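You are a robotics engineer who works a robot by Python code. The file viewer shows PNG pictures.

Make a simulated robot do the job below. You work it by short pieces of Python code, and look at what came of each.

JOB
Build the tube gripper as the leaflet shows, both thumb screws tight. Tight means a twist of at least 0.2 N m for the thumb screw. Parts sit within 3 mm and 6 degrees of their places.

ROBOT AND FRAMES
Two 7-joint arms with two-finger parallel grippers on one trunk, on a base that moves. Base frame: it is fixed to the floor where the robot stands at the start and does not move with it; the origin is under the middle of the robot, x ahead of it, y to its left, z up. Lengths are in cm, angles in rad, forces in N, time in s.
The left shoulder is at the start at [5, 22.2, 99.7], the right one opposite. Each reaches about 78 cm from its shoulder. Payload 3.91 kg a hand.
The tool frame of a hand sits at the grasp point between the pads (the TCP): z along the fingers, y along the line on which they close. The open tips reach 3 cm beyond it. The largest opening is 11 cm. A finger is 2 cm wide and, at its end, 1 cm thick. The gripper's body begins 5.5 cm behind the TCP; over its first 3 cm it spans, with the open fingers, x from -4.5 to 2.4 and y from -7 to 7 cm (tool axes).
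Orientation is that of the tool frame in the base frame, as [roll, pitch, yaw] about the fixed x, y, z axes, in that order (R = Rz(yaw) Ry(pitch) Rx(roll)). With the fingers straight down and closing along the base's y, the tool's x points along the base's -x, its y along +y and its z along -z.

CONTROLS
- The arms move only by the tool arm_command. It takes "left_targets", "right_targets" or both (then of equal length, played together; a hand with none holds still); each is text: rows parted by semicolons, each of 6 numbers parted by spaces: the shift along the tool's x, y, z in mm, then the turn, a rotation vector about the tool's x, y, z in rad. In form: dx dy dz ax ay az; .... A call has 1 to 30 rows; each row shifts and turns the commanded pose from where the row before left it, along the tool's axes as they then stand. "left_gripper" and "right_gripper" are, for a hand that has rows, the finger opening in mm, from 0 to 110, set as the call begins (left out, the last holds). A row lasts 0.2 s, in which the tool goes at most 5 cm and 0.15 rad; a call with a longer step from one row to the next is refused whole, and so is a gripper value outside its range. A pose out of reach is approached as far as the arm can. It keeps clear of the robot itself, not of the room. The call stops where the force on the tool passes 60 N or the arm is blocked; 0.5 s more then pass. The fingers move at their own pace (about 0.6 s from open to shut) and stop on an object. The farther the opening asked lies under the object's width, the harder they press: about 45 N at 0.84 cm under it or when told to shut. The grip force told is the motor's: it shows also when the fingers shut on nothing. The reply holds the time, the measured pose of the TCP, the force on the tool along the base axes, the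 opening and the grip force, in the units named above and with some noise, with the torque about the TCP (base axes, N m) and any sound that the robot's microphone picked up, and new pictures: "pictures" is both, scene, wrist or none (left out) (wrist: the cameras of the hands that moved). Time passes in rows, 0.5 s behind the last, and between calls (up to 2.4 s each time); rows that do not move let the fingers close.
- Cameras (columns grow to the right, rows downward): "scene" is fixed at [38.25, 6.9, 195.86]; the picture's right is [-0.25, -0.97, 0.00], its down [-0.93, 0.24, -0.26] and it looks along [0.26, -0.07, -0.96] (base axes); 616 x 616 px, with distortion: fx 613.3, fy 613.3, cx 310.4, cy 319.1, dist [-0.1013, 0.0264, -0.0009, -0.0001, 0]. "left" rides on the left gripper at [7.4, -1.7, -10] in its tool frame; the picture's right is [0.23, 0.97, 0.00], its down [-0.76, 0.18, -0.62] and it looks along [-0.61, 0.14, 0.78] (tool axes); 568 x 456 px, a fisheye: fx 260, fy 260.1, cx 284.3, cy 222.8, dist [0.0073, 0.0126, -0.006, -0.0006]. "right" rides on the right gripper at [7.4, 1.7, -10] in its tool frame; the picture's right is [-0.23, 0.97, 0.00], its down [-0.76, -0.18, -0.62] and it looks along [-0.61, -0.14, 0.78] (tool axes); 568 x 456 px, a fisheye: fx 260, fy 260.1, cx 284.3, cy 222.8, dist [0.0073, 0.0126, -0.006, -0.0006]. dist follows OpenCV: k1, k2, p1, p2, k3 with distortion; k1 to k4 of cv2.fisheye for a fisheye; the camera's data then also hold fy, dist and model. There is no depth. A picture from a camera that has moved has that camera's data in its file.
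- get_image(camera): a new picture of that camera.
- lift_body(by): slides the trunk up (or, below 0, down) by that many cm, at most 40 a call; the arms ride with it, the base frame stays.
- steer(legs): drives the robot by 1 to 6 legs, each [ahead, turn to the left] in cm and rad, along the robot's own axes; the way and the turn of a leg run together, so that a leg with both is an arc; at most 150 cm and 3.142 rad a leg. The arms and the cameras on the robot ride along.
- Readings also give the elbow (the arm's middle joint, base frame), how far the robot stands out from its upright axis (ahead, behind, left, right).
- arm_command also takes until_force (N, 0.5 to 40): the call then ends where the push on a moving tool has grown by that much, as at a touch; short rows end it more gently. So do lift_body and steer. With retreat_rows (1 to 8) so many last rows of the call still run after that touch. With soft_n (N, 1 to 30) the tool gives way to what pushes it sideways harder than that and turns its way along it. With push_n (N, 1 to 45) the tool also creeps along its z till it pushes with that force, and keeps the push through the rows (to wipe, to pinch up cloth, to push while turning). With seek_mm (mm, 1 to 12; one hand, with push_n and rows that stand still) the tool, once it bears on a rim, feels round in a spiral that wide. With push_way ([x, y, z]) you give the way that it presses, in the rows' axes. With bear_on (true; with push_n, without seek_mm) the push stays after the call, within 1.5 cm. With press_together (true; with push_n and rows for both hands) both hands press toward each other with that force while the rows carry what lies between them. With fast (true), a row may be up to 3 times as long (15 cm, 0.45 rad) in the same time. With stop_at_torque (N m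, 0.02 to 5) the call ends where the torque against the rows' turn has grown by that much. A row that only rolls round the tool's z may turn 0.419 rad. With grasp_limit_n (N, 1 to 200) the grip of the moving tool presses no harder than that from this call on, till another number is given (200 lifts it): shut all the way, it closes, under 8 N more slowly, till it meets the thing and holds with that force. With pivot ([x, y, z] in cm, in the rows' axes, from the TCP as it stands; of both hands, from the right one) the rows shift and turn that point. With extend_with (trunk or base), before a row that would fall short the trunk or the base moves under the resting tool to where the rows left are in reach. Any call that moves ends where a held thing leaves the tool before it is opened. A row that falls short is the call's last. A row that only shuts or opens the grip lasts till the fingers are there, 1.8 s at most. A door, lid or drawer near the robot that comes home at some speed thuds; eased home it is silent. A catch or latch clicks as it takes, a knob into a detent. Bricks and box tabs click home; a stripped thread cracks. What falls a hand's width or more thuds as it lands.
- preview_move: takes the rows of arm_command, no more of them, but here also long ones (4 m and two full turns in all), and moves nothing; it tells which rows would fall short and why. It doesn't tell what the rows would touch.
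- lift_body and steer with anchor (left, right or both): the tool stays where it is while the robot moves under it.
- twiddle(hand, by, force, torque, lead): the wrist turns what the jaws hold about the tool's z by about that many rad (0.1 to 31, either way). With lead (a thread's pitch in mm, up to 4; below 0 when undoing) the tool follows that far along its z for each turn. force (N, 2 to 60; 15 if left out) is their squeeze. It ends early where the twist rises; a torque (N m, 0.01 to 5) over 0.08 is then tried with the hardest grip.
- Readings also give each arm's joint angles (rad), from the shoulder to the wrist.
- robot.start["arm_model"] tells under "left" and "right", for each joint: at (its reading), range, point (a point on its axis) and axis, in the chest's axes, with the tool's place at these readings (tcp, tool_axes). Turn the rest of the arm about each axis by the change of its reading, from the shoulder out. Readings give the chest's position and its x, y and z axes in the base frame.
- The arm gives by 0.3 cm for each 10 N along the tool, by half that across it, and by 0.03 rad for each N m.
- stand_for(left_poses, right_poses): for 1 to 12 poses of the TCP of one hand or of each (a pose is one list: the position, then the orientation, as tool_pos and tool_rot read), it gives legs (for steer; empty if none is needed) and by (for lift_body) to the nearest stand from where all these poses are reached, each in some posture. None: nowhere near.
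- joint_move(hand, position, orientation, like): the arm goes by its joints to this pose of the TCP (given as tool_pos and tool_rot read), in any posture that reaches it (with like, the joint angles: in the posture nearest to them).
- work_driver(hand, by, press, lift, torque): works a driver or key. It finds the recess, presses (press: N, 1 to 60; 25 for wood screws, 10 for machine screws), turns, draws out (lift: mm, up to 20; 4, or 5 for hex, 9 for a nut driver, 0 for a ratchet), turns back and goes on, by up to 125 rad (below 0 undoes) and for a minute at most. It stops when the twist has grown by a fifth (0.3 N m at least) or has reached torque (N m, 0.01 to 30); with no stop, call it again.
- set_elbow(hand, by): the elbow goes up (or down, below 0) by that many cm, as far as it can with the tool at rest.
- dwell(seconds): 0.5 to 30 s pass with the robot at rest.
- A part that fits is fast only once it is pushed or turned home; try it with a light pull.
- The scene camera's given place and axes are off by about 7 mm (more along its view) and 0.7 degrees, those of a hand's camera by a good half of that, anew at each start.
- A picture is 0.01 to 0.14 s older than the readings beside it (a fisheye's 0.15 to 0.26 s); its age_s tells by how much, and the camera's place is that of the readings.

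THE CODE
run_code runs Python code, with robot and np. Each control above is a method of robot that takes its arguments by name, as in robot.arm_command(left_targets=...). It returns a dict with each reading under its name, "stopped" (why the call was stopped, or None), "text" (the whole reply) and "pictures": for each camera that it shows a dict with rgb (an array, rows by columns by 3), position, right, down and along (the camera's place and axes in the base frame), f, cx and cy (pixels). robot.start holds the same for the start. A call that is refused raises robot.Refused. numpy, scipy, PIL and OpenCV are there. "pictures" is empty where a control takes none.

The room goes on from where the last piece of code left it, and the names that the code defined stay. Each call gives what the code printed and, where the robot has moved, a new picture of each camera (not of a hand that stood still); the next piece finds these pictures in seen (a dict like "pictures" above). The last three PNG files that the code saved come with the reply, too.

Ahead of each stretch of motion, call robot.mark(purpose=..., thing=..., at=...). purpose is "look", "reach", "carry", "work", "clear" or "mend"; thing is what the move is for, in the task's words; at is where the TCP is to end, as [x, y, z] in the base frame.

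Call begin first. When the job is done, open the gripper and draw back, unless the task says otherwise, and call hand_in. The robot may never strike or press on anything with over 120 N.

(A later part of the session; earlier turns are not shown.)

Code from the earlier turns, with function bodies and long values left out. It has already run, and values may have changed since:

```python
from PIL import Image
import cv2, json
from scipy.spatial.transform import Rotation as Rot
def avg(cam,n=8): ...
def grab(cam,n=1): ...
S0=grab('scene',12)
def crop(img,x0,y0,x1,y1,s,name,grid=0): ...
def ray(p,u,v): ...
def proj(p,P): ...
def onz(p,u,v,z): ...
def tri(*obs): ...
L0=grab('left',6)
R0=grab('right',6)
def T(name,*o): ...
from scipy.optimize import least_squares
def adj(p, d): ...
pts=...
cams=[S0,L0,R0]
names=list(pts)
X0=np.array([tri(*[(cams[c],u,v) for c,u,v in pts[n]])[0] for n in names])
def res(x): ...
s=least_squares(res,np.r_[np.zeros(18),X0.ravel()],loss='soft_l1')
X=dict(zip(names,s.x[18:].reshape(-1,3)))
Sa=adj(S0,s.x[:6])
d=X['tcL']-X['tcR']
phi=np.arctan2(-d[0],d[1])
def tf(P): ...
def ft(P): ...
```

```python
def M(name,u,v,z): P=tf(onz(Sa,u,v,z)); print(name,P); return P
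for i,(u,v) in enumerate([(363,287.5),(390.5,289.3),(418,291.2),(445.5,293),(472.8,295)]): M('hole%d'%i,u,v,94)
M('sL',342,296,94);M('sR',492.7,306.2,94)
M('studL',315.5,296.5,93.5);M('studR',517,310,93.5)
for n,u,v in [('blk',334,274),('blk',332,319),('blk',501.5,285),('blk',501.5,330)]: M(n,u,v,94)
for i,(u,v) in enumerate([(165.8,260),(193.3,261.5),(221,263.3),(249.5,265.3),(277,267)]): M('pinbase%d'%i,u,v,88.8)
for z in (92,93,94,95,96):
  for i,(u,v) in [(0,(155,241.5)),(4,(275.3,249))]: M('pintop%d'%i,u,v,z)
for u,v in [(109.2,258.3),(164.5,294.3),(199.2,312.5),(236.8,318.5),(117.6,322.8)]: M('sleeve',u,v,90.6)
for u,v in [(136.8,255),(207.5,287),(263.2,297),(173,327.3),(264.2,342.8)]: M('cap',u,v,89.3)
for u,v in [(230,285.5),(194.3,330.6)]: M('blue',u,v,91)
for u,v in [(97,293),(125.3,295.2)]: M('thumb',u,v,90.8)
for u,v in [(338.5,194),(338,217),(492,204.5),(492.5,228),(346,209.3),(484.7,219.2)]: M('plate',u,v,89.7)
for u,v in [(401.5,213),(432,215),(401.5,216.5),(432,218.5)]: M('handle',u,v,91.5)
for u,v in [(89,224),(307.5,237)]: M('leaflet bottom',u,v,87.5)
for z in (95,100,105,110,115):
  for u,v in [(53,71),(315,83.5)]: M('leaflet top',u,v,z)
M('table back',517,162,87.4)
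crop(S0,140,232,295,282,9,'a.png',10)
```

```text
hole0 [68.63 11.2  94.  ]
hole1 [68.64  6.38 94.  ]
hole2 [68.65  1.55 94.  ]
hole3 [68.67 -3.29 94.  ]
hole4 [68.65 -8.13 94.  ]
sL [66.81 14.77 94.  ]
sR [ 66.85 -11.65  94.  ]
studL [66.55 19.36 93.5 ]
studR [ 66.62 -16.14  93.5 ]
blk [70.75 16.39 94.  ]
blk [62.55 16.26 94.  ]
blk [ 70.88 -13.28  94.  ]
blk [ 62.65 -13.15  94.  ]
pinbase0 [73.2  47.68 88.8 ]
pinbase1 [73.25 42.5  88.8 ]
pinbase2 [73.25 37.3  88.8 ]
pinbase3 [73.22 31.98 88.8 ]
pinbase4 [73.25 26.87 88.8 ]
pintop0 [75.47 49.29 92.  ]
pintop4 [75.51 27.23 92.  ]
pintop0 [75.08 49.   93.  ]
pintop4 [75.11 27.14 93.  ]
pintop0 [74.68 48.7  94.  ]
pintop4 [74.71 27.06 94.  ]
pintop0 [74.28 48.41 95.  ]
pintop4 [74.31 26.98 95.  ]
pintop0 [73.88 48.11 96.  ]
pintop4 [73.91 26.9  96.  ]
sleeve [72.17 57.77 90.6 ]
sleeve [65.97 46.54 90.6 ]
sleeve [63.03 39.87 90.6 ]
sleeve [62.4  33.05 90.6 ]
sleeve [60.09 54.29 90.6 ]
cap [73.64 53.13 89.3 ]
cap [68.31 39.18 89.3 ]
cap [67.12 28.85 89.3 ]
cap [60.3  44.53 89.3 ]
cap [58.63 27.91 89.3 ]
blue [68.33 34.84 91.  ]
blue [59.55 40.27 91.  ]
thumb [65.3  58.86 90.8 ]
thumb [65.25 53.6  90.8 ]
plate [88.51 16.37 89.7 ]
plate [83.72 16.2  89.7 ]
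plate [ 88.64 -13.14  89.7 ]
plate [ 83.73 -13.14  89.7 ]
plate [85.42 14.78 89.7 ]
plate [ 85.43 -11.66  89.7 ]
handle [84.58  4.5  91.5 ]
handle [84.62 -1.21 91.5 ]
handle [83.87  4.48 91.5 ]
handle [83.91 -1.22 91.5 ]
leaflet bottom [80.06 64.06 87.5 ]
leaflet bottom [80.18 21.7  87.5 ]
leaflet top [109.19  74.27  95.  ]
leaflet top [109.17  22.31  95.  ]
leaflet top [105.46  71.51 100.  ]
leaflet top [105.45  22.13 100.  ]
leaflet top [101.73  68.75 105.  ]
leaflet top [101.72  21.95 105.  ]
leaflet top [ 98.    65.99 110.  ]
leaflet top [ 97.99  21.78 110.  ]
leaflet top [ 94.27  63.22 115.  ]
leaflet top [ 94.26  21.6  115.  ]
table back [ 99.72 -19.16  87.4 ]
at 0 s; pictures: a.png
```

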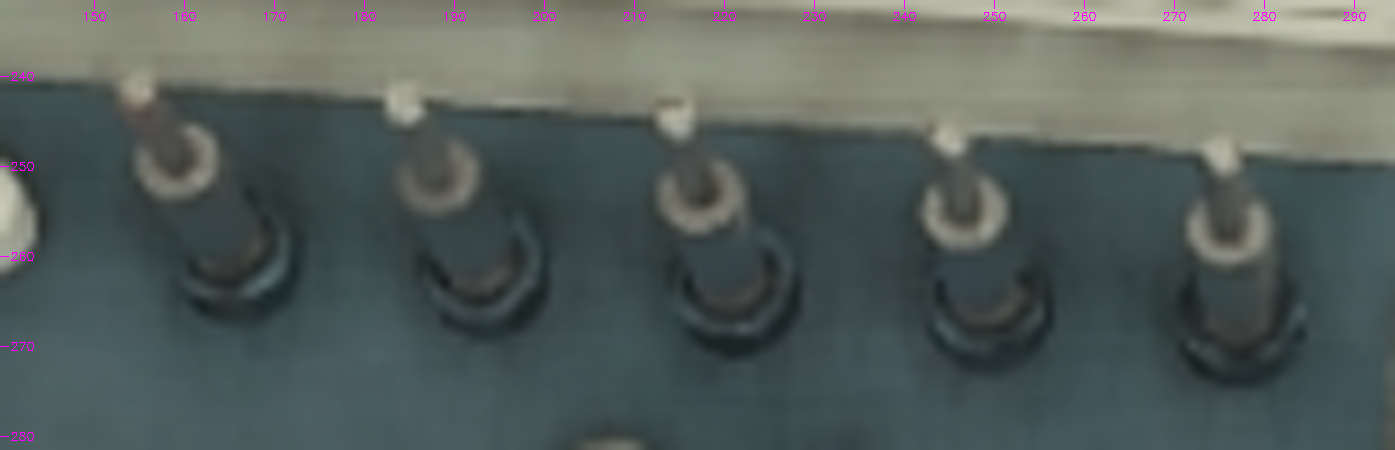

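```python
La=adj(L0,s.x[6:12]);Ra=adj(R0,s.x[12:18])
print('leg RF foot',tf(onz(La,165,72,0)),tf(onz(Ra,238,91,0)))
print('leg LF foot',tf(onz(La,308,146,0)),tf(onz(Ra,403,112,0)),tf(onz(Sa,162,412,0)))
print('leg RB', tf(onz(La,140,139,0)),'LB',tf(onz(La,268,202,0)))
print(tri((Sa,307,567),(La,261,25))); print(tri((Sa,402,540),(La,184,16),(Ra,260,17)))
crop(S0,230,500,500,616,5,'a.png',20)
crop(L0,120,0,340,100,5,'b.png',20)
print(robot.preview_move.__doc__, robot.stand_for.__doc__)
```

```text
leg RF foot [ 54.2  -17.22   0.  ] [ 55.87 -17.48   0.  ]
leg LF foot [53.82 65.98  0.  ] [54.82 66.03  0.  ] [54.16 66.25  0.  ]
leg RB [ 95.27 -18.03   0.  ] LB [95.62 65.89  0.  ]
(array([19.01, 11.71, 28.47]), [0.2372217590439068, 0.2372217590439088])
(array([ 19.88, -13.25,  37.05]), [0.2762980340796614, 0.3173518115024645, 0.3535257194020559])
None None
at 0 s; pictures: a.png, b.png
```

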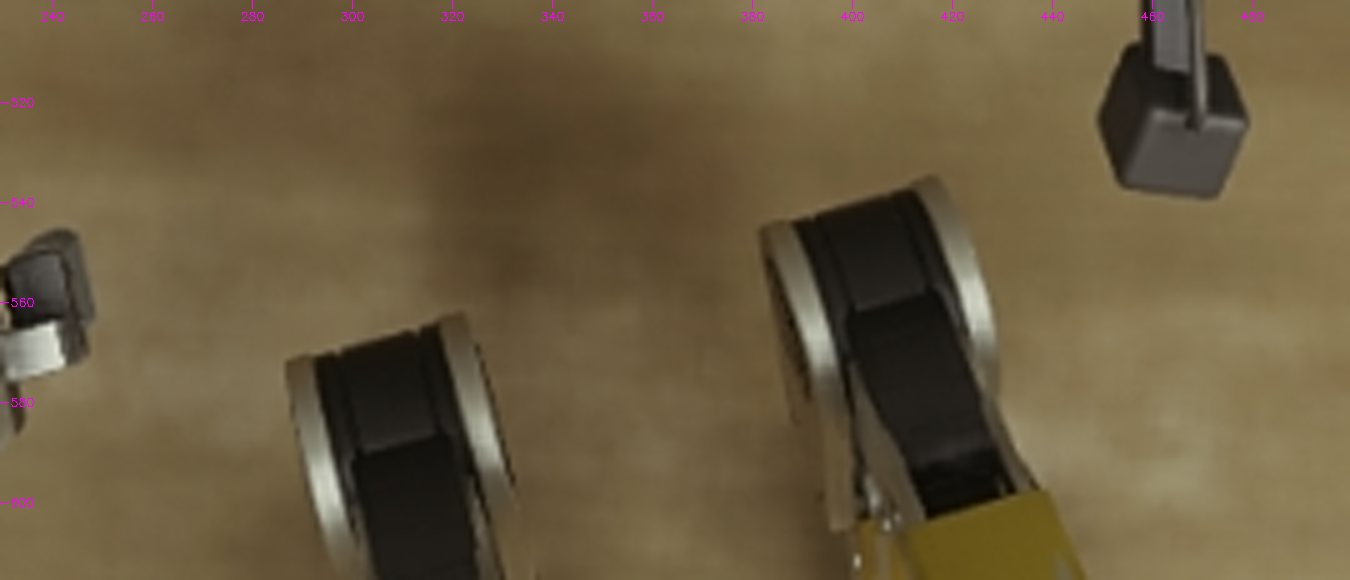

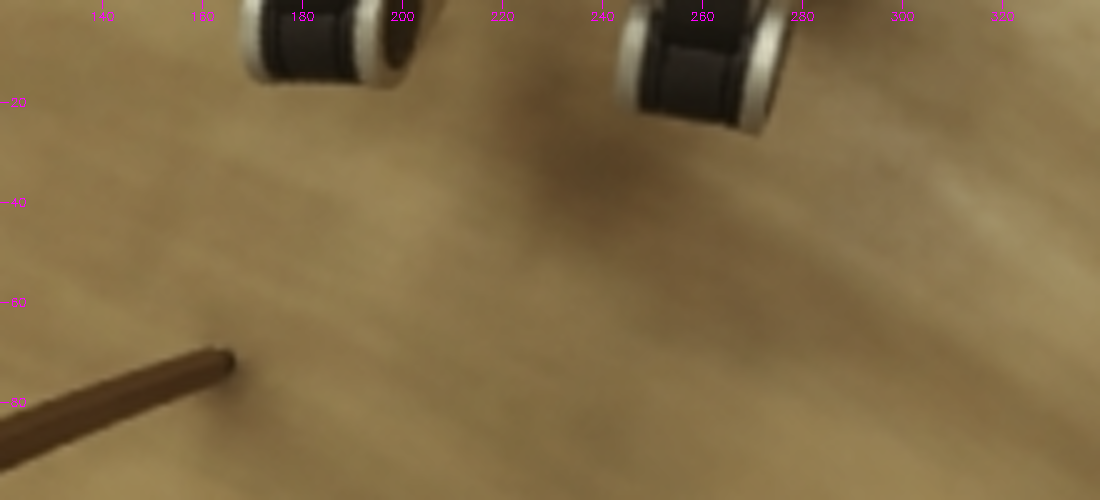

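```python
AM=robot.start['arm_model']
def fk(h,q,allp=False):
    m=AM[h]; R=np.eye(3); t=np.zeros(3); P=[]
    for i in range(7):
        a=np.array(m['axis'][i]);a/=np.linalg.norm(a); p=np.array(m['point'][i]); P.append(R@p+t)
        Ri=Rot.from_rotvec(a*(q[i]-m['at'][i])).as_matrix(); t=t+R@(p-Ri@p); R=R@Ri
    pos=R@np.array(m['tcp'])+t; Rt=R@np.array(m['tool_axes']).T
    return (pos,Rt,P) if allp else (pos,Rt)
def Rdown(yaw): # tool down, yaw=0: tool x along -x
    return Rot.from_euler('z',yaw).as_matrix()@np.diag([-1.,1,-1])
def ik(h,pos,R,q0,w=0.02):
    lo,hi=np.array(AM[h]['range']).T
    def r(q):
        p,Rq=fk(h,q); return np.r_[p-pos,30*Rot.from_matrix(Rq@R.T).as_rotvec(),w*(q-q0)]
    s=least_squares(r,np.clip(q0,lo+.06,hi-.06),bounds=(lo+.05,hi-.05)); return s.x,np.linalg.norm(s.fun[:6])
targets={'pin0':(73.2,47.7,97),'pin4':(73.2,26.9,105),'hole0':(68.6,11.2,110),'hole4':(68.6,-8.1,100),'hole4h':(68.6,-8.1,110),'thumb':(65.3,58.9,92),'sl':(72.2,57.8,91.5),'cap':(58.6,27.9,91.5),'studR':(66.6,-16.1,97),'plate':(84.2,1.6,93)}
for (cf,cl,hz) in [(29,2,118),(29,2,110),(31,0,112)]:
    print(cf,cl,hz)
    q=np.array(AM['left']['at'])
    for n,t in targets.items():
        pos=np.array(t)-[cf,cl,hz]; qq,e=ik('left',pos,Rdown(0),q); P=fk('left',qq,True)[2]
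        print(' ',n,qq,round(e,2),'elbow',P[3]+[cf,cl,hz])
poses=[list(ft(t))+[np.pi,0,np.pi+phi] for t in targets.values()]
print(robot.stand_for(left_poses=poses))
```

```text
29 2 118
  pin0 [-0.84  2.07  0.45  1.49  1.96 -1.17  0.15] 0.0 elbow [ 46.44  49.91 126.64]
  pin4 [-0.75  2.43  0.64  1.79  2.12 -1.18  0.68] 0.0 elbow [ 51.15  42.64 134.01]
  hole0 [-1.1   2.52  1.39  1.91  1.96 -1.51  1.24] 1.98 elbow [ 56.7   40.07 129.09]
  hole4 [-1.1   2.52  1.21  2.13  1.83 -1.02  1.41] 18.73 elbow [ 56.81  40.15 128.76]
  hole4h [-1.1   2.52  1.43  2.06  1.95 -1.22  1.4 ] 17.6 elbow [ 56.67  40.06 129.17]
  thumb [ 0.17  1.37 -0.16  1.41  1.37 -1.55 -0.13] 0.0 elbow [ 36.99  53.3  112.06]
  sl [-1.09  2.03  0.47  1.14  2.08 -1.09 -0.21] 0.0 elbow [ 47.14  50.55 122.89]
  cap [-0.94  2.07  0.52  2.36  1.43 -1.03  1.18] 0.0 elbow [ 47.33  49.81 125.58]
  studR [-1.1   2.52  1.19  2.21  1.79 -0.89  1.48] 25.77 elbow [ 56.82  40.16 128.72]
  plate [-1.1   2.52  0.94  1.84  1.85 -0.89  1.04] 18.59 elbow [ 56.89  40.35 128.28]
29 2 110
  pin0 [-0.67  2.08  0.48  1.47  1.99 -1.37  0.14] 0.0 elbow [ 44.81  49.81 120.86]
  pin4 [-0.62  2.45  0.69  1.7   2.24 -1.37  0.62] 0.0 elbow [ 49.08  42.15 128.46]
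  hole0 [-1.06  2.52  1.57  1.81  2.04 -1.71  1.23] 2.77 elbow [ 56.11  40.04 122.26]
  hole4 [-1.1   2.52  1.39  2.07  1.93 -1.18  1.4 ] 17.68 elbow [ 56.7   40.07 121.09]
  hole4h [-1.07  2.52  1.57  1.98  2.04 -1.36  1.38] 18.02 elbow [ 56.2   40.04 122.1 ]
  thumb [-0.49  1.63  0.45  1.44  1.63 -1.55 -0.11] 0.0 elbow [ 36.87  53.87 111.6 ]
  sl [-0.84  2.    0.45  1.18  2.02 -1.29 -0.19] 0.0 elbow [ 45.06  50.88 117.52]
  cap [-0.6   2.05  0.5   2.4   1.73 -1.19  1.05] 0.0 elbow [ 43.59  50.25 120.96]
  studR [-1.1   2.52  1.35  2.16  1.89 -1.03  1.47] 24.35 elbow [ 56.73  40.08 121.02]
  plate [-1.1   2.52  1.1   1.78  1.89 -1.06  1.03] 16.5 elbow [ 56.85  40.21 120.57]
31 0 112
  pin0 [-0.62  1.98  0.42  1.52  1.92 -1.36  0.12] 0.0 elbow [ 44.84  49.16 121.25]
  pin4 [-0.59  2.36  0.65  1.81  2.17 -1.35  0.64] 0.0 elbow [ 49.44  42.43 129.33]
  hole0 [-1.09  2.52  1.57  1.86  2.03 -1.72  1.27] 0.26 elbow [ 58.41  38.04 123.7 ]
  hole4 [-1.1   2.52  1.35  2.12  1.91 -1.17  1.43] 15.77 elbow [ 58.73  38.08 123.03]
  hole4h [-1.09  2.52  1.57  2.02  2.02 -1.37  1.42] 15.79 elbow [ 58.46  38.04 123.61]
  thumb [-0.59  1.53  0.6   1.42  1.53 -1.58 -0.17] 0.0 elbow [ 37.26  52.   110.92]
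  sl [-0.83  1.94  0.41  1.19  1.98 -1.27 -0.23] 0.0 elbow [ 45.61  49.73 118.37]
  cap [-0.58  1.86  0.43  2.46  1.6  -1.27  1.03] 0.0 elbow [ 42.65  50.47 118.87]
  studR [-1.1   2.52  1.32  2.2   1.87 -1.02  1.5 ] 22.62 elbow [ 58.75  38.09 122.96]
  plate [-1.1   2.52  1.06  1.81  1.88 -1.05  1.04] 14.55 elbow [ 58.86  38.25 122.48]
{'stopped': None, 'text': 'legs: [[22.5, 0.0], [0.0, -1.047]]\nby: 20.0', 'legs': [[22.5, 0.0], [0.0, -1.047]], 'by': 20.0, 'pictures': {}}
at 0 s; pictures: scene
```

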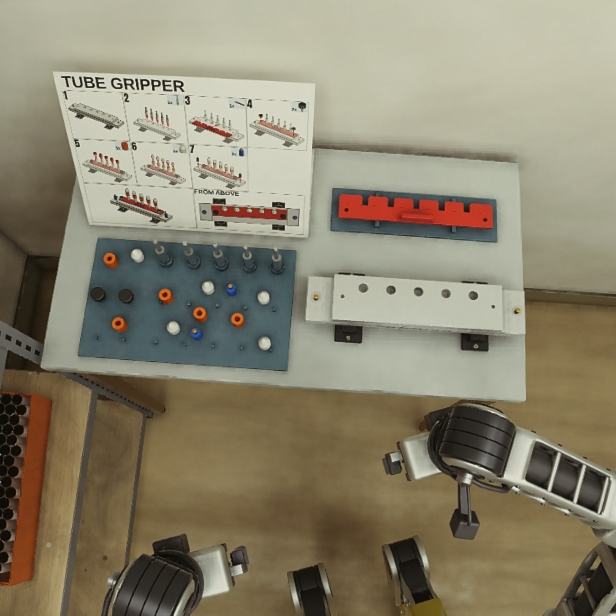

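```python
def ikm(h,pos,R,q0):
    lo,hi=np.array(AM[h]['range']).T; mid=(lo+hi)/2; half=(hi-lo)/2
    def r(q):
        p,Rq=fk(h,q); return np.r_[p-pos,30*Rot.from_matrix(Rq@R.T).as_rotvec(),0.05*((q-mid)/half)**4,0.01*(q-q0)]
    s=least_squares(r,np.clip(q0,lo+.03,hi-.03),bounds=(lo+.02,hi-.02)); return s.x,np.linalg.norm(s.fun[:6]),np.min(np.minimum(s.x-lo,hi-s.x))
qN=np.array([1.3,0.6,-1.0,1.3,0.5,-1.5,0.])
qF=np.array(AM['left']['at'])
for (sf,sl,hd,hz) in [(36,21,-20,116),(36,21,-35,116),(38,19,-45,116)]:
    Rz=Rot.from_euler('z',np.radians(hd)).as_matrix(); c=np.array([sf,sl,hz])-Rz@[5,22.2,0]
    print('centre',c,hd,'base',ft(c))
    for br,q in (('N',qN),('F',qF)):
      for n,t in targets.items():
        pos=Rz.T@(np.array(t)-c); qq,e,mg=ikm('left',pos,Rz.T@Rdown(0),q); P=fk('left',qq,True)[2]
        print(' ',br,n,qq,round(e,1),round(mg,2),'elbow',Rz@P[3]+c)
```

```text
centre [ 23.71   1.85 116.  ] -20 base [ 23.04  -5.87 116.  ]
  N pin0 [ 0.83  1.74 -0.97  1.49  1.69 -1.46  0.13] 0.0 0.55 elbow [ 44.54  49.43 119.08]
  N pin4 [ 1.88  1.4  -1.65  1.85  1.68 -1.77  0.81] 0.0 0.23 elbow [ 52.31  45.92 118.  ]
  N hole0 [ 2.12  0.99 -1.8   1.94  1.93 -1.68  1.29] 0.0 0.32 elbow [ 58.76  38.06 125.03]
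  N hole4 [ 1.74  0.4  -1.7   1.59  1.73 -1.5   1.53] 0.0 0.5 elbow [ 65.47  20.57 120.62]
  N hole4h [ 1.99  0.36 -1.73  1.5   1.96 -1.6   1.46] 0.0 0.41 elbow [ 63.54  20.29 127.44]
  N thumb [ 1.15  1.91 -1.52  1.35  1.79 -1.26 -0.24] 0.0 0.65 elbow [ 38.98  50.5  119.39]
  N sl [ 0.99  1.68 -1.3   1.11  1.77 -1.32 -0.24] 0.0 0.68 elbow [ 45.42  49.3  117.17]
  N cap [ 0.87  1.82 -1.2   2.43  1.43 -1.24  1.01] 0.0 0.09 elbow [ 42.48  49.84 120.15]
  N studR [ 1.64  0.13 -1.67  1.36  1.66 -1.5   1.57] 0.0 0.51 elbow [ 64.57  12.65 117.92]
  N plate [ 1.5   0.5  -1.58  1.09  1.53 -1.5   0.94] 0.0 0.5 elbow [ 65.65  23.65 113.98]
  F pin0 [-0.6   1.37  0.8   1.49  1.39 -1.74  0.12] 0.0 0.26 elbow [ 44.72  49.17 111.42]
  F pin4 [-0.29  2.01  0.26  1.85  1.96 -1.41  0.72] 0.0 0.56 elbow [ 50.43  44.23 127.94]
  F hole0 [-0.63  2.27  0.84  1.94  2.11 -1.44  1.17] 0.0 0.29 elbow [ 55.8   36.96 131.61]
  F hole4 [-1.13  2.55  1.16  1.85  1.88 -1.22  1.49] 6.4 0.02 elbow [ 63.34  27.24 126.18]
  F hole4h [-1.13  2.55  1.43  1.75  1.94 -1.51  1.48] 5.8 0.02 elbow [ 63.17  27.17 126.67]
  F thumb [-0.74  1.1   1.08  1.35  1.17 -1.75 -0.28] 0.0 0.25 elbow [ 38.46  49.21 106.56]
  F sl [-0.54  1.35  0.66  1.11  1.35 -1.58 -0.24] 0.0 0.42 elbow [ 44.69  49.03 110.55]
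  F cap [-0.76  1.15  0.67  2.43  1.28 -1.71  0.91] 0.0 0.09 elbow [ 39.45  49.23 106.96]
  F studR [-1.13  2.55  1.13  1.93  1.84 -1.07  1.57] 13.6 0.02 elbow [ 63.36  27.25 126.13]
  F plate [-1.13  2.55  0.79  1.46  2.02 -1.03  0.97] 6.0 0.02 elbow [ 63.51  27.54 125.53]
centre [ 19.17   5.68 116.  ] -35 base [ 19.98  -0.78 116.  ]
  N pin0 [ 1.08  1.99 -1.34  1.49  1.78 -1.37  0.12] 0.0 0.58 elbow [ 44.83  49.03 121.23]
  N pin4 [ 0.36  1.93 -0.37  1.85  1.9  -1.49  0.75] 0.0 0.52 elbow [ 50.77  45.01 125.8 ]
  N hole0 [ 2.16  1.24 -1.81  1.94  1.86 -1.8   1.32] 0.0 0.21 elbow [ 59.9   37.84 122.  ]
  N hole4 [ 1.74  0.66 -1.71  1.59  1.7  -1.53  1.54] 0.0 0.47 elbow [ 65.59  20.61 119.84]
  N hole4h [ 2.01  0.61 -1.79  1.5   1.92 -1.64  1.47] 0.0 0.37 elbow [ 63.95  20.29 126.42]
  N thumb [ 1.31  2.16 -1.71  1.35  1.8  -1.26 -0.24] 0.0 0.41 elbow [ 39.02  50.49 119.5 ]
  N sl [ 1.29  1.92 -1.68  1.11  1.83 -1.28 -0.25] 0.0 0.64 elbow [ 45.74  49.13 118.17]
  N cap [ 0.98  2.06 -1.41  2.43  1.46 -1.13  1.03] 0.0 0.09 elbow [ 43.44  49.03 123.07]
  N studR [ 1.63  0.39 -1.67  1.36  1.64 -1.51  1.57] 0.0 0.5 elbow [ 64.6   12.67 117.6 ]
  N plate [ 1.47  0.76 -1.54  1.09  1.52 -1.51  0.94] 0.0 0.5 elbow [ 65.65  23.66 113.88]
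  F pin0 [-0.82  1.12  1.23  1.49  1.23 -1.88  0.08] 0.0 0.13 elbow [ 45.49  48.1  107.86]
  F pin4 [-0.57  1.47  0.91  1.85  1.58 -1.92  0.82] 0.0 0.08 elbow [ 53.26  45.28 114.06]
  F hole0 [-0.36  2.11  0.52  1.94  2.08 -1.48  1.19] 0.0 0.45 elbow [ 56.34  37.31 130.53]
  F hole4 [-1.13  2.55  1.04  1.61  1.93 -1.3   1.48] 0.4 0.02 elbow [ 64.11  20.   125.97]
  F hole4h [-1.07  2.55  1.26  1.5   1.98 -1.59  1.45] 0.0 0.02 elbow [ 63.44  20.29 127.71]
  F thumb [-0.86  0.88  1.39  1.35  1.05 -1.84 -0.33] 0.0 0.17 elbow [ 39.27  48.29 104.38]
  F sl [-0.73  1.09  1.19  1.11  1.07 -1.75 -0.3 ] 0.0 0.26 elbow [ 45.48  47.63 106.43]
  F cap [-0.9   0.88  0.93  2.43  1.23 -1.82  0.87] 0.0 0.09 elbow [ 39.07  48.19 104.09]
  F studR [-1.13  2.55  1.03  1.71  1.9  -1.13  1.57] 7.4 0.02 elbow [ 64.12  20.01 125.94]
  F plate [-1.13  2.55  0.54  1.19  2.28 -1.05  0.82] 1.3 0.02 elbow [ 64.39  20.51 125.15]
centre [ 18.77   6.84 116.  ] -45 base [ 19.97   0.44 116.  ]
  N pin0 [ 1.23  2.22 -1.52  1.51  1.79 -1.36  0.06] 0.0 0.35 elbow [ 44.85  47.52 121.5 ]
  N pin4 [ 0.87  2.08 -0.9   1.92  1.88 -1.5   0.72] 0.0 0.48 elbow [ 50.34  44.5  125.4 ]
  N hole0 [ 2.02  1.49 -1.58  2.04  1.82 -1.95  1.38] 0.0 0.06 elbow [ 61.73  36.99 117.97]
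  N hole4 [ 1.75  0.9  -1.71  1.73  1.68 -1.56  1.61] 0.0 0.45 elbow [ 67.61  20.76 119.23]
  N hole4h [ 2.06  0.85 -1.82  1.64  1.9  -1.67  1.56] 0.0 0.34 elbow [ 66.25  20.47 125.5 ]
  N thumb [ 1.25  2.35 -1.83  1.33  1.93 -1.17 -0.34] 0.0 0.22 elbow [ 40.7   48.18 121.66]
  N sl [ 1.48  2.15 -1.79  1.1   1.76 -1.33 -0.3 ] 0.0 0.41 elbow [ 45.91  47.76 116.98]
  N cap [ 0.97  2.32 -1.57  2.47  1.47 -0.98  0.96] 0.0 0.04 elbow [ 43.34  46.37 126.63]
  N studR [ 1.64  0.64 -1.67  1.52  1.63 -1.51  1.66] 0.0 0.49 elbow [ 67.13  12.73 117.57]
  N plate [ 1.44  1.05 -1.51  1.27  1.52 -1.51  1.01] 0.0 0.5 elbow [ 67.19  24.86 113.99]
  F pin0 [-0.95  0.91  1.48  1.51  1.15 -1.95  0.  ] 0.0 0.06 elbow [ 46.09  46.01 106.2 ]
  F pin4 [-1.11  1.23  1.52  1.92  1.56 -1.99  0.8 ] 0.0 0.02 elbow [ 53.34  44.35 112.37]
  F hole0 [ 0.13  2.06  0.03  2.04  2.08 -1.5   1.21] 0.0 0.48 elbow [ 56.7  37.5 130.1]
  F hole4 [-0.93  2.4   0.78  1.73  2.   -1.21  1.51] 0.0 0.17 elbow [ 65.11  18.96 128.46]
  F hole4h [-0.81  2.39  0.91  1.64  2.1  -1.47  1.46] 0.0 0.18 elbow [ 63.81  20.32 130.92]
  F thumb [ 1.13  2.33 -1.86  1.33  2.06 -1.09 -0.38] 0.0 0.24 elbow [ 41.91  47.59 123.61]
  F sl [-0.83  0.91  1.5   1.1   0.92 -1.82 -0.41] 0.0 0.19 elbow [ 46.94  45.1  104.62]
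  F cap [-0.99  0.6   1.13  2.47  1.2  -1.88  0.76] 0.0 0.04 elbow [ 37.22  45.57 102.43]
  F studR [-1.13  2.55  0.94  1.6   1.94 -1.19  1.61] 1.7 0.02 elbow [ 65.58  13.19 125.79]
  F plate [-1.06  2.32  0.49  1.27  2.17 -1.08  0.88] 0.0 0.09 elbow [ 66.5   20.56 124.71]
at 0 s; pictures: none, as the robot has not moved
```

```python
def best_margin(h,pos,R,q0,lo2=None):
    lo,hi=np.array(AM[h]['range']).T
    if lo2 is not None: lo=lo.copy(); lo[1]=lo2
    def r(q):
        p,Rq=fk(h,q); m=np.minimum(q-lo,hi-q); return np.r_[p-pos,30*Rot.from_matrix(Rq@R.T).as_rotvec(),0.3*np.exp(-m/0.15),0.005*(q-q0)]
    s=least_squares(r,np.clip(q0,lo+.03,hi-.03),bounds=(lo+.01,hi-.01),max_nfev=40); return s.x,np.linalg.norm(s.fun[:6]),np.min(np.minimum(s.x-lo,hi-s.x))
q0=np.array([-0.3,2.25,0.4,1.6,2.0,-1.4,0.8])
out=[]
for sf,sl in [(35,20),(36,18),(37,16),(34,17)]:
  for hd in (-45,-55,-65):
    for hz in (116,121):
      Rz=Rot.from_euler('z',np.radians(hd)).as_matrix(); c=np.array([sf,sl,hz])-Rz@[5,22.2,0]; ms=[]
      for n,t in targets.items():
        qq,e,mg=best_margin('left',Rz.T@(np.array(t)-c),Rz.T@Rdown(0),q0,1.7); ms.append(mg if e<0.15 else -e)
      print(sf,sl,hd,hz,np.array(ms),'min',round(min(ms),2))
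```

```text
35 20 -45 116 [ 0.43  0.43  0.43  0.14  0.17  0.36  0.34  0.13 -2.42  0.04] min -2.42
35 20 -45 121 [ 0.38  0.43  0.43  0.1   0.16  0.43  0.33  0.19 -4.06 -1.43] min -4.06
35 20 -55 116 [0.29 0.43 0.43 0.27 0.3  0.26 0.42 0.13 0.04 0.12] min 0.04
35 20 -55 121 [ 0.38  0.43  0.43  0.21  0.3   0.32  0.43  0.19 -0.63 -0.44] min -0.63
35 20 -65 116 [0.2  0.32 0.43 0.42 0.42 0.15 0.29 0.08 0.15 0.23] min 0.08
35 20 -65 121 [0.28 0.34 0.43 0.34 0.43 0.03 0.31 0.19 0.08 0.06] min 0.03
36 18 -45 116 [ 0.42  0.43  0.43  0.2   0.23  0.36  0.35  0.12 -0.7   0.1 ] min -0.7
36 18 -45 121 [ 0.39  0.43  0.43  0.15  0.22  0.43  0.32  0.18 -2.42 -0.15] min -2.42
36 18 -55 116 [0.27 0.4  0.43 0.33 0.36 0.25 0.41 0.12 0.1  0.21] min 0.1
36 18 -55 121 [0.36 0.43 0.43 0.27 0.36 0.3  0.43 0.18 0.04 0.06] min 0.04
36 18 -65 116 [0.18 0.27 0.43 0.43 0.43 0.14 0.28 0.06 0.22 0.37] min 0.06
36 18 -65 121 [ 0.26  0.28  0.43  0.42  0.43 -1.02  0.29  0.18  0.13  0.17] min -1.02
37 16 -45 116 [0.39 0.43 0.43 0.26 0.29 0.36 0.35 0.12 0.03 0.17] min 0.03
37 16 -45 121 [ 0.42  0.43  0.43  0.21  0.28  0.42  0.33  0.18 -0.82  0.06] min -0.82
37 16 -55 116 [0.26 0.35 0.43 0.4  0.4  0.24 0.41 0.08 0.15 0.3 ] min 0.08
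37 16 -55 121 [0.35 0.37 0.43 0.33 0.42 0.28 0.41 0.18 0.09 0.14] min 0.09
37 16 -65 116 [0.17 0.22 0.39 0.43 0.43 0.13 0.27 0.05 0.28 0.42] min 0.05
37 16 -65 121 [ 0.24  0.22  0.43  0.43  0.43 -2.6   0.27  0.18  0.19  0.3 ] min -2.6
34 17 -45 116 [0.41 0.43 0.43 0.21 0.24 0.42 0.28 0.21 0.01 0.06] min 0.01
34 17 -45 121 [ 0.33  0.43  0.43  0.17  0.24  0.42  0.25  0.26 -1.87 -1.03] min -1.87
34 17 -55 116 [0.34 0.42 0.43 0.35 0.37 0.3  0.39 0.15 0.12 0.15] min 0.12
34 17 -55 121 [0.42 0.43 0.43 0.28 0.38 0.34 0.4  0.26 0.05 0.01] min 0.01
34 17 -65 116 [0.24 0.3  0.42 0.43 0.43 0.18 0.34 0.08 0.23 0.29] min 0.08
34 17 -65 121 [0.31 0.31 0.43 0.43 0.43 0.2  0.33 0.26 0.15 0.1 ] min 0.1
at 0 s; pictures: none, as the robot has not moved
```

```python
def best_marginN(h,pos,R,q0,hi2=1.5):
    lo,hi=np.array(AM[h]['range']).T; hi=hi.copy(); hi[1]=hi2
    def r(q):
        p,Rq=fk(h,q); m=np.minimum(q-lo,hi-q); return np.r_[p-pos,30*Rot.from_matrix(Rq@R.T).as_rotvec(),0.3*np.exp(-m/0.15),0.005*(q-q0)]
    s=least_squares(r,np.clip(q0,lo+.03,hi-.03),bounds=(lo+.01,hi-.01),max_nfev=40); return s.x,np.linalg.norm(s.fun[:6]),np.min(np.minimum(s.x-lo,hi-s.x))
q0=np.array([1.2,0.7,-1.3,1.5,1.4,-1.6,0.8])
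for sf,sl in [(34,21),(33,23)]:
  for hd in (5,-5,-15):
    for hz in (118,123):
      Rz=Rot.from_euler('z',np.radians(hd)).as_matrix(); c=np.array([sf,sl,hz])-Rz@[5,22.2,0]; ms=[];ez=[]
      for n,t in targets.items():
        qq,e,mg=best_marginN('left',Rz.T@(np.array(t)-c),Rz.T@Rdown(0),q0); ms.append(mg if e<0.15 else -e); ez.append((Rz@fk('left',qq,True)[2][3]+c)[2])
      print(sf,sl,hd,hz,np.array(ms),'min',round(min(ms),2),'elbow z',round(min(ez)),round(max(ez)),c)
```

```text
34 21 5 118 [0.33 0.49 0.5  0.36 0.35 0.32 0.4  0.18 0.09 0.4 ] min 0.09 elbow z 108 130 [ 30.95  -1.55 118.  ]
34 21 5 123 [0.38 0.48 0.54 0.35 0.35 0.37 0.48 0.25 0.09 0.38] min 0.09 elbow z 111 131 [ 30.95  -1.55 123.  ]
34 21 -5 118 [0.25 0.4  0.47 0.52 0.47 0.3  0.35 0.18 0.26 0.51] min 0.18 elbow z 107 129 [ 27.08  -0.68 118.  ]
34 21 -5 123 [0.33 0.39 0.52 0.52 0.52 0.38 0.42 0.25 0.26 0.55] min 0.25 elbow z 110 131 [ 27.08  -0.68 123.  ]
34 21 -15 118 [0.21 0.23 0.47 0.53 0.41 0.31 0.31 0.18 0.44 0.48] min 0.18 elbow z 108 129 [ 23.42   0.85 118.  ]
34 21 -15 123 [0.3  0.23 0.52 0.6  0.49 0.39 0.4  0.25 0.43 0.59] min 0.23 elbow z 110 131 [ 23.42   0.85 123.  ]
33 23 5 118 [0.36 0.48 0.53 0.28 0.27 0.32 0.41 0.2  0.01 0.3 ] min 0.01 elbow z 108 131 [ 29.95   0.45 118.  ]
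33 23 5 123 [0.39 0.54 0.57 0.28 0.28 0.37 0.48 0.26 0.01 0.26] min 0.01 elbow z 112 132 [ 29.95   0.45 123.  ]
33 23 -5 118 [0.26 0.42 0.45 0.45 0.43 0.3  0.35 0.2  0.18 0.47] min 0.18 elbow z 107 129 [ 26.08   1.32 118.  ]
33 23 -5 123 [0.33 0.45 0.53 0.45 0.44 0.38 0.41 0.26 0.18 0.43] min 0.18 elbow z 110 131 [ 26.08   1.32 123.  ]
33 23 -15 118 [0.22 0.3  0.48 0.54 0.46 0.31 0.31 0.2  0.35 0.51] min 0.2 elbow z 107 129 [ 22.42   2.85 118.  ]
33 23 -15 123 [0.3  0.28 0.49 0.59 0.51 0.39 0.4  0.26 0.35 0.58] min 0.26 elbow z 110 131 [ 22.42   2.85 123.  ]
at 0 s; pictures: none, as the robot has not moved
```

```python
LOG=[]
def show(r,h='left'):
    global last
    last=r; LOG.append({k:v for k,v in r.items() if k!='pictures'})
    print('t',r.get('time_s'),'stopped:',r.get('stopped'))
    p=np.array(r[h+'_tool_pos']); R=Rot.from_euler('xyz',r[h+'_tool_rot']).as_matrix()
    rv=Rot.from_matrix(Rot.from_euler('z',-phi).as_matrix()@R@np.diag([-1.,1,-1])).as_rotvec()
    print(h,'tf',tf(p),'rot(deg)',np.degrees(rv),'F(tf)',tf(r[h+'_contact_force']),'T',np.round(tf(r[h+'_wrist_torque']),3),'w',r[h+'_grip_width'],'gf',r[h+'_gripper_force'],'q',r[h+'_joint angles'])
    known=('time_s','left_','right_','trunk travel','robot x','stands out','chest ')
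    for ln in r['text'].split('\n'):
        if not ln.startswith(known): print('  >',ln)
robot.mark(purpose='reach',thing='stand at the table for the pins',at=[64.5,-6.6,118.2])
r=robot.lift_body(by=21,anchor='both'); print(r['text'])
```

```text
time_s: 3.7
left_tool_pos: [33.19, 22.79, 117.9]
left_tool_rot: [3.141, 0.0, -3.142]
left_contact_force: [0.5, 0.0, 0.1]
left_wrist_torque: [0.02, 0.04, 0.01]
left_grip_width: 11.0
left_gripper_force: 0.0
left_joint angles: [-0.323, 2.316, 0.682, 2.098, 2.293, -1.414, 0.846]
left_elbow: [13.25, 43.16, 140.39]
right_tool_pos: [39.08, -10.15, 116.65]
right_tool_rot: [-3.141, 0.0, 3.139]
right_contact_force: [0.3, -0.7, -0.1]
right_wrist_torque: [-0.01, 0.02, -0.02]
right_grip_width: 11.0
right_gripper_force: 0.0
right_joint angles: [2.244, 0.541, -1.892, 1.82, -1.009, 1.496, -1.977]
right_elbow: [26.09, -35.7, 136.6]
trunk travel left (down, up): [-44.9, 3.3]
robot x, y, heading: [0.06, 0.0, -0.0]
stands out: [43.6, 29.3, 50.5, 42.4]
chest position: [-0.13, 0.07, 120.68]
chest axes: [[1.0, 0.0, 0.0], [0.0, 1.0, 0.0], [0.0, 0.0, 1.0]]
at 4 s; pictures: scene
```

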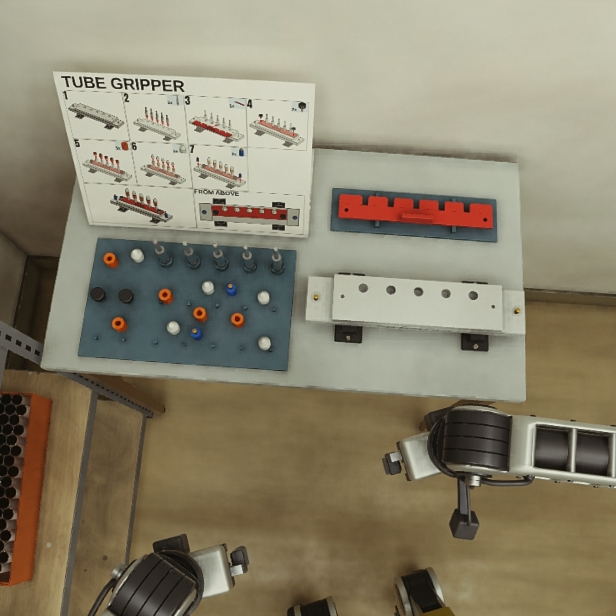

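```python
r=robot.steer(legs=[[24.6,-0.5585]]); print(r['text']); show(r); show(r,'right')
print('centre',tf([*r['robot x, y, heading'][:2],0]),np.degrees(r['robot x, y, heading'][2]-phi))
S1=grab('scene',6);L1=grab('left',6);R1=grab('right',6)
crop(L1,0,0,568,456,2,'a.png');crop(R1,0,0,568,456,2,'b.png')
```

```text
time_s: 5.9
left_tool_pos: [63.71, -4.26, 118.14]
left_tool_rot: [3.141, 0.002, 2.595]
left_contact_force: [0.3, -0.9, -0.2]
left_wrist_torque: [0.01, -0.01, -0.02]
left_grip_width: 11.0
left_gripper_force: 0.1
left_joint angles: [-0.321, 2.314, 0.682, 2.096, 2.293, -1.415, 0.845]
left_elbow: [57.38, 23.72, 140.14]
right_tool_pos: [51.52, -35.41, 116.68]
right_tool_rot: [-3.14, 0.002, 2.593]
right_contact_force: [0.5, -1.1, 0.4]
right_wrist_torque: [0.0, 0.04, -0.02]
right_grip_width: 11.0
right_gripper_force: 0.1
right_joint angles: [2.244, 0.541, -1.888, 1.819, -1.007, 1.497, -1.977]
right_elbow: [26.94, -50.91, 136.83]
trunk travel left (down, up): [-44.9, 3.3]
robot x, y, heading: [23.58, -6.46, -0.545]
stands out: [43.6, 29.3, 50.5, 42.5]
chest position: [23.43, -6.53, 120.68]
chest axes: [[0.8545, -0.5194, -0.0004], [0.5194, 0.8545, 0.0004], [0.0002, -0.0005, 1.0]]
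t 5.9 stopped: None
left tf [ 61.7   16.44 118.14] rot(deg) [  0.02  -0.12 -12.57] F(tf) [ 0.57 -0.76 -0.2 ] T [ 0.01 -0.01 -0.02] w 11.0 gf 0.1 q [-0.321, 2.314, 0.682, 2.096, 2.293, -1.415, 0.845]
t 5.9 stopped: None
right tf [ 60.17 -16.97 116.68] rot(deg) [ -0.1   -0.1  -12.68] F(tf) [ 0.83 -0.88  0.4 ] T [-0.01  0.04 -0.02] w 11.0 gf 0.1 q [2.244, 0.541, -1.888, 1.819, -1.007, 1.497, -1.977]
centre [24.41  1.46  0.  ] -12.47807139257995
at 6 s; pictures: scene, right, left, a.png, b.png
```

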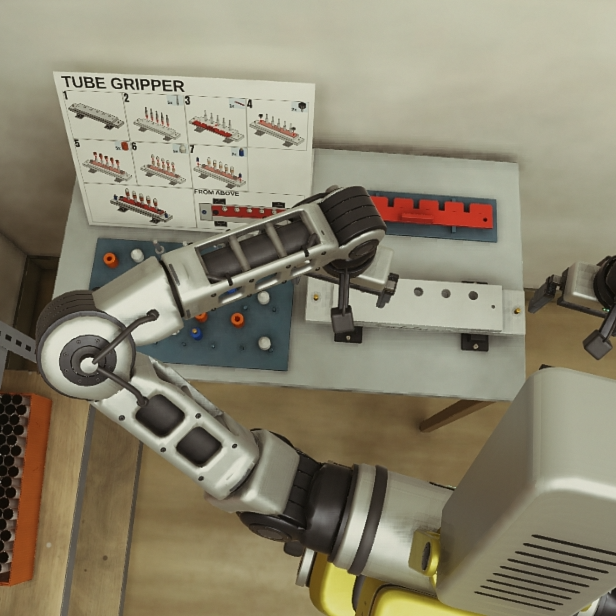

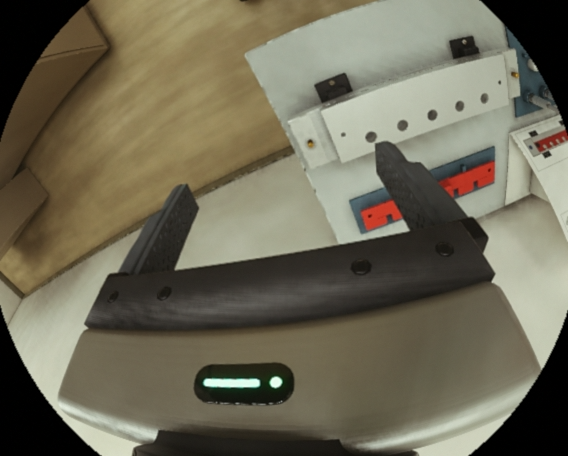

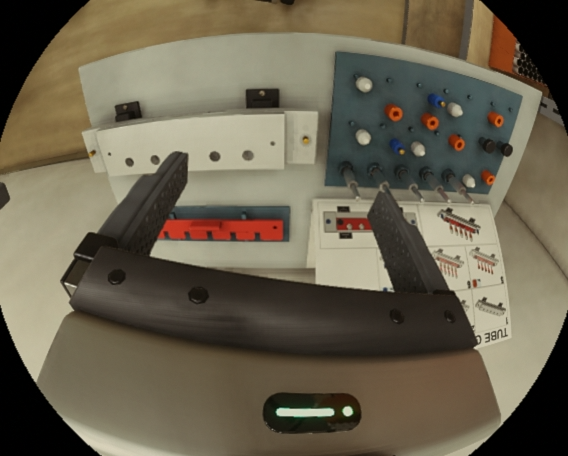

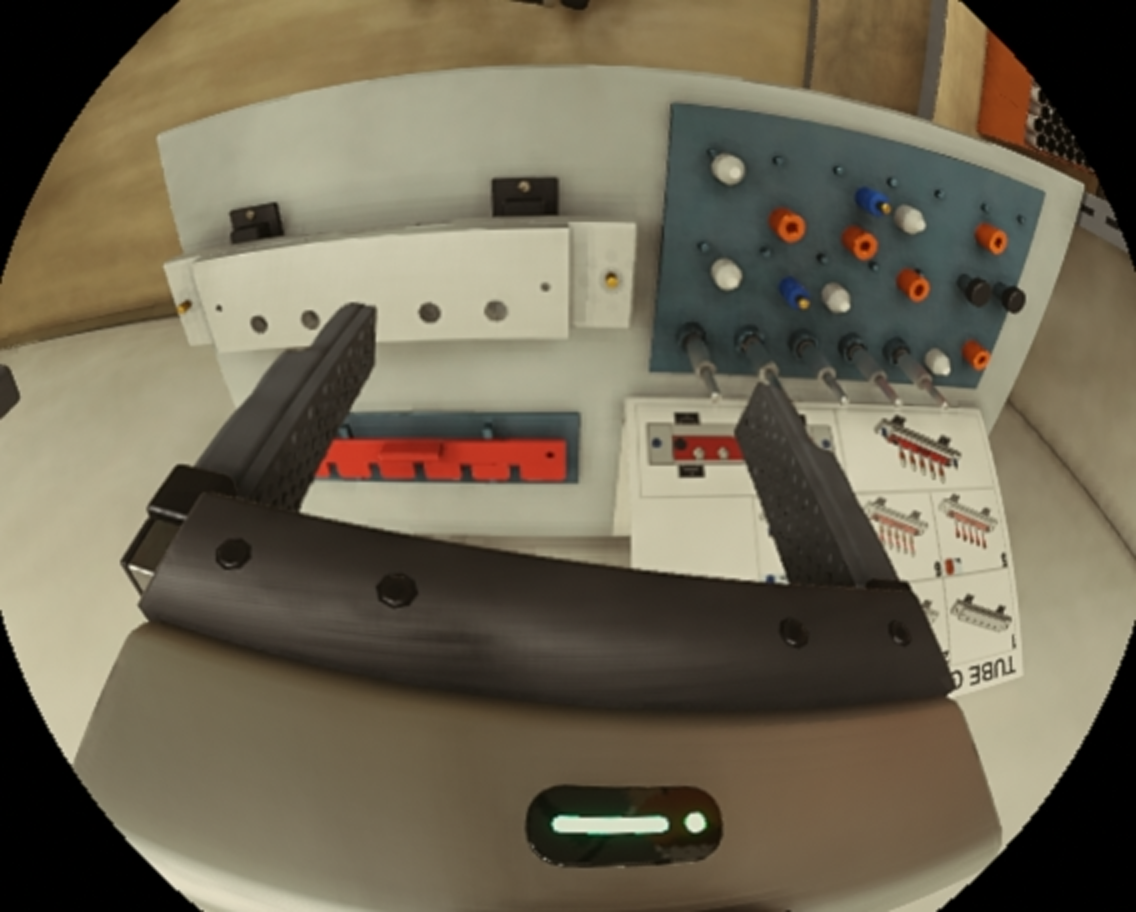

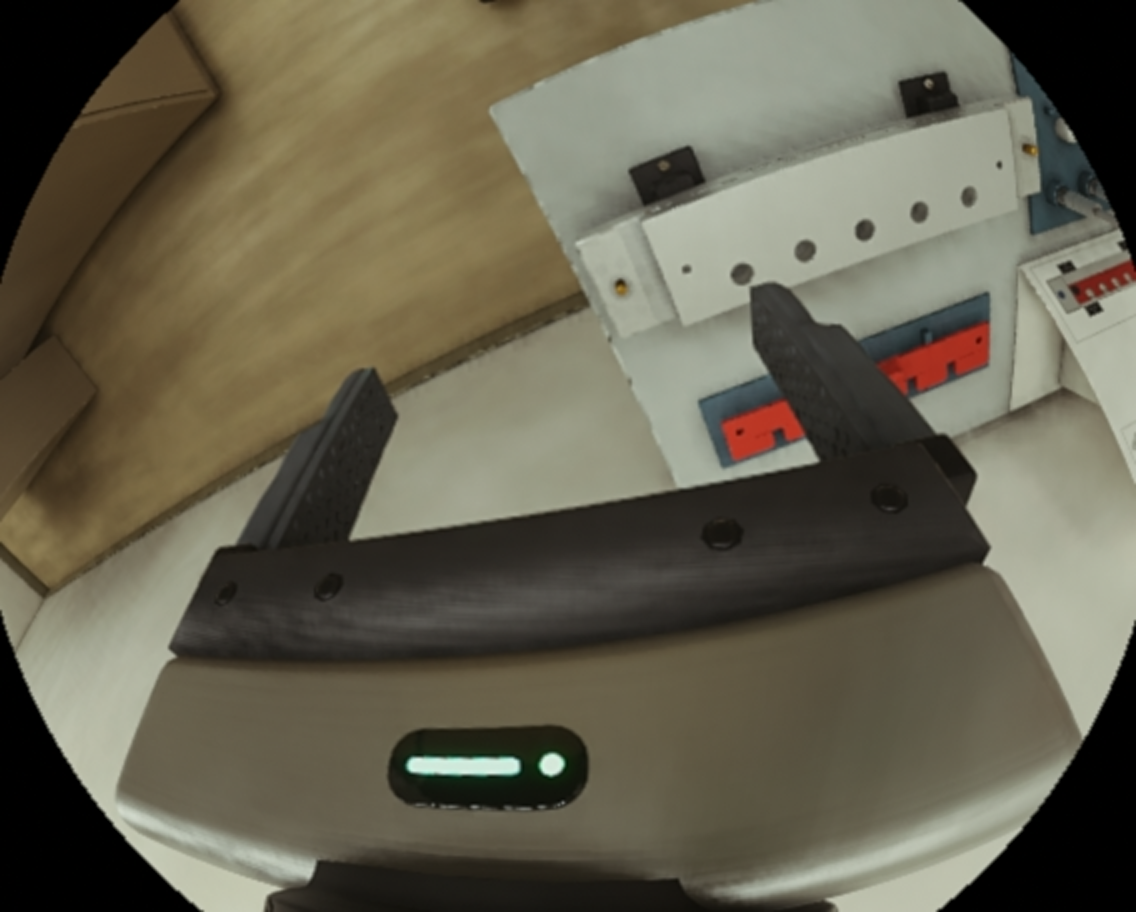

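```python
def grab(cam,n=4):
    ps=[robot.get_image(camera=cam)['pictures'][cam] for i in range(n)]
    p=dict(ps[-1]); p['rgb']=np.mean([q['rgb'].astype(float) for q in ps],0).round().astype(np.uint8)
    p['position']=np.mean([q['position'] for q in ps],0); p['sd']=np.std([q['position'] for q in ps],0)
    Mx=np.mean([np.stack([q['right'],q['down'],q['along']],1) for q in ps],0); U,_,Vt=np.linalg.svd(Mx); p['right'],p['down'],p['along']=(U@Vt).T
    p['cam']=cam; return p
L1=grab('left',8);R1=grab('right',8); print(L1['sd'],R1['sd'],L1['position'])
for p,c in ((S0,'scene'),(S1,'scene'),(L0,'left'),(R0,'right')): p['cam']=c
CAL={'scene':s.x[:6].copy(),'left':s.x[6:12].copy(),'right':s.x[12:18].copy()}
def C(p): return adj(p,CAL[p['cam']])
def FT(P):
    P=np.asarray(P,float); return P@Rot.from_euler('z',phi).as_matrix().T
def TF(P):
    P=np.asarray(P,float); return P@Rot.from_euler('z',phi).as_matrix()
def ortho(p,f0,f1,l0,l1,z,res=0.02):
    fs=np.arange(f1,f0,-res); ls=np.arange(l1,l0,-res); Fg,Lg=np.meshgrid(fs,ls,indexing='ij')
    uv=proj(C(p),FT(np.stack([Fg.ravel(),Lg.ravel(),np.full(Fg.size,z)],1))).reshape(*Fg.shape,2).astype(np.float32)
    return cv2.remap(p['rgb'],uv[...,0],uv[...,1],cv2.INTER_CUBIC),fs,ls
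def label(im,fs,ls,step=1):
    im=im.copy()
    for v in np.arange(np.ceil(ls.min()/step)*step,ls.max(),step):
        X=int(np.argmin(abs(ls-v))); cv2.line(im,(X,0),(X,7),(255,0,255),1); cv2.putText(im,'%g'%round(v,2),(X-8,19),0,0.38,(255,0,255),1)
    for v in np.arange(np.ceil(fs.min()/step)*step,fs.max(),step):
        Y=int(np.argmin(abs(fs-v))); cv2.line(im,(0,Y),(7,Y),(255,0,255),1); cv2.putText(im,'%g'%round(v,2),(9,Y+4),0,0.38,(255,0,255),1)
    return im
def circ(p,c,z,r,chan=None,sign=1,search=0.6,rr=0.25,arc=None,res=0.01):
    """fit circle (centre c=(f,l), radius ~r) on plane z; sign=+1: brighter outside"""
    W=r*(1+rr)+search+0.3
    im,fs,ls=ortho(p,c[0]-W,c[0]+W,c[1]-W,c[1]+W,z,res); im=im.astype(np.float32)
    g=im.mean(2) if chan is None else im@np.array(chan,np.float32)
    g=cv2.GaussianBlur(g,(0,0),2)
    th=np.radians(np.arange(0,360,6)) if arc is None else np.radians(np.linspace(arc[0],arc[1],50))
    from scipy.ndimage import map_coordinates as mc
    def samp(f,l): return mc(g,[(fs[0]-f)/res,(ls[0]-l)/res],order=1,mode='nearest')
    def score(x,e=0.04):
        return sign*np.mean(np.tanh((samp(x[0]+(x[2]+e)*np.cos(th),x[1]+(x[2]+e)*np.sin(th))-samp(x[0]+(x[2]-e)*np.cos(th),x[1]+(x[2]-e)*np.sin(th)))/60))
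    best=max(((score((c[0]+a,c[1]+b,r),0.08),a,b) for a in np.arange(-search,search+.01,0.06) for b in np.arange(-search,search+.01,0.06)))
    from scipy.optimize import minimize
    x0=np.array([c[0]+best[1],c[1]+best[2],r])
    o=minimize(lambda x:-score(x)+max(0,abs(x[2]-r)-rr*r)*10,x0,method='Nelder-Mead',options=dict(initial_simplex=np.vstack([x0,x0+0.04*np.eye(3)]),xatol=1e-3,fatol=1e-5))
    return o.x,-o.fun,proj(C(p),FT([o.x[0],o.x[1],z]))
ims=[label(*ortho(p,60,73,-20,24,94,0.03),step=2) for p in (S0,L1,R1)]
Image.fromarray(np.vstack(ims)).save('a.png')
HL=[11.2,6.38,1.55,-3.29,-8.13]
for nm,p in (('S0',S0),('L1',L1),('R1',R1)):
    for i,l in enumerate(HL): print(nm,i,*circ(p,(68.65,l),94,0.8))
    for l in (14.77,-11.65): print(nm,'s',*circ(p,(66.85,l),94,0.3))
```

```text
[0. 0. 0.] [0. 0. 0.] [ 56.54  -2.03 128.28]
S0 0 [68.61 11.24  0.82] 0.4956180155277252 [362.79 287.57]
S0 1 [68.6   6.39  0.81] 0.5560380220413208 [390.46 289.54]
S0 2 [68.62  1.56  0.81] 0.5408245325088501 [418.   291.31]
S0 3 [68.65 -3.29  0.81] 0.4941336512565613 [445.52 293.08]
S0 4 [68.63 -8.12  0.82] 0.6197176575660706 [472.78 295.1 ]
S0 s [66.81 14.76  0.31] 0.5629771947860718 [342.08 296.  ]
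S0 s [ 66.84 -11.66   0.31] 0.6036559343338013 [492.78 306.26]
L1 0 [69.03 11.27  0.81] 0.39750513434410095 [247.4 155.1]
L1 1 [69.01  6.38  0.81] 0.5098718404769897 [214.33 155.98]
L1 2 [68.98  1.32  0.97] 0.21615266799926758 [182.21 157.4 ]
L1 3 [69.02 -3.42  0.82] 0.45791423320770264 [154.69 159.58]
L1 4 [69.01 -8.3   0.8 ] 0.4614001512527466 [129.04 161.75]
L1 s [67.22 14.83  0.3 ] 0.4332149624824524 [272.1  143.09]
L1 s [ 67.19 -11.84   0.26] 0.46673068404197693 [109.13 153.59]
R1 0 [68.79 11.25  0.8 ] 0.32763755321502686 [484.1   97.96]
R1 1 [68.79  6.41  0.8 ] 0.38771191239356995 [459.29 105.77]
R1 2 [68.78  1.6   0.8 ] 0.44855672121047974 [431.96 114.69]
R1 3 [68.77 -3.24  0.79] 0.42932429909706116 [402.12 125.03]
R1 4 [68.79 -8.06  0.81] 0.44543397426605225 [370.63 136.66]
R1 s [67.   14.74  0.27] 0.41725876927375793 [499.21  82.01]
R1 s [ 66.99 -11.54   0.3 ] 0.4562474489212036 [342.86 134.11]
at 6 s; pictures: a.png
```

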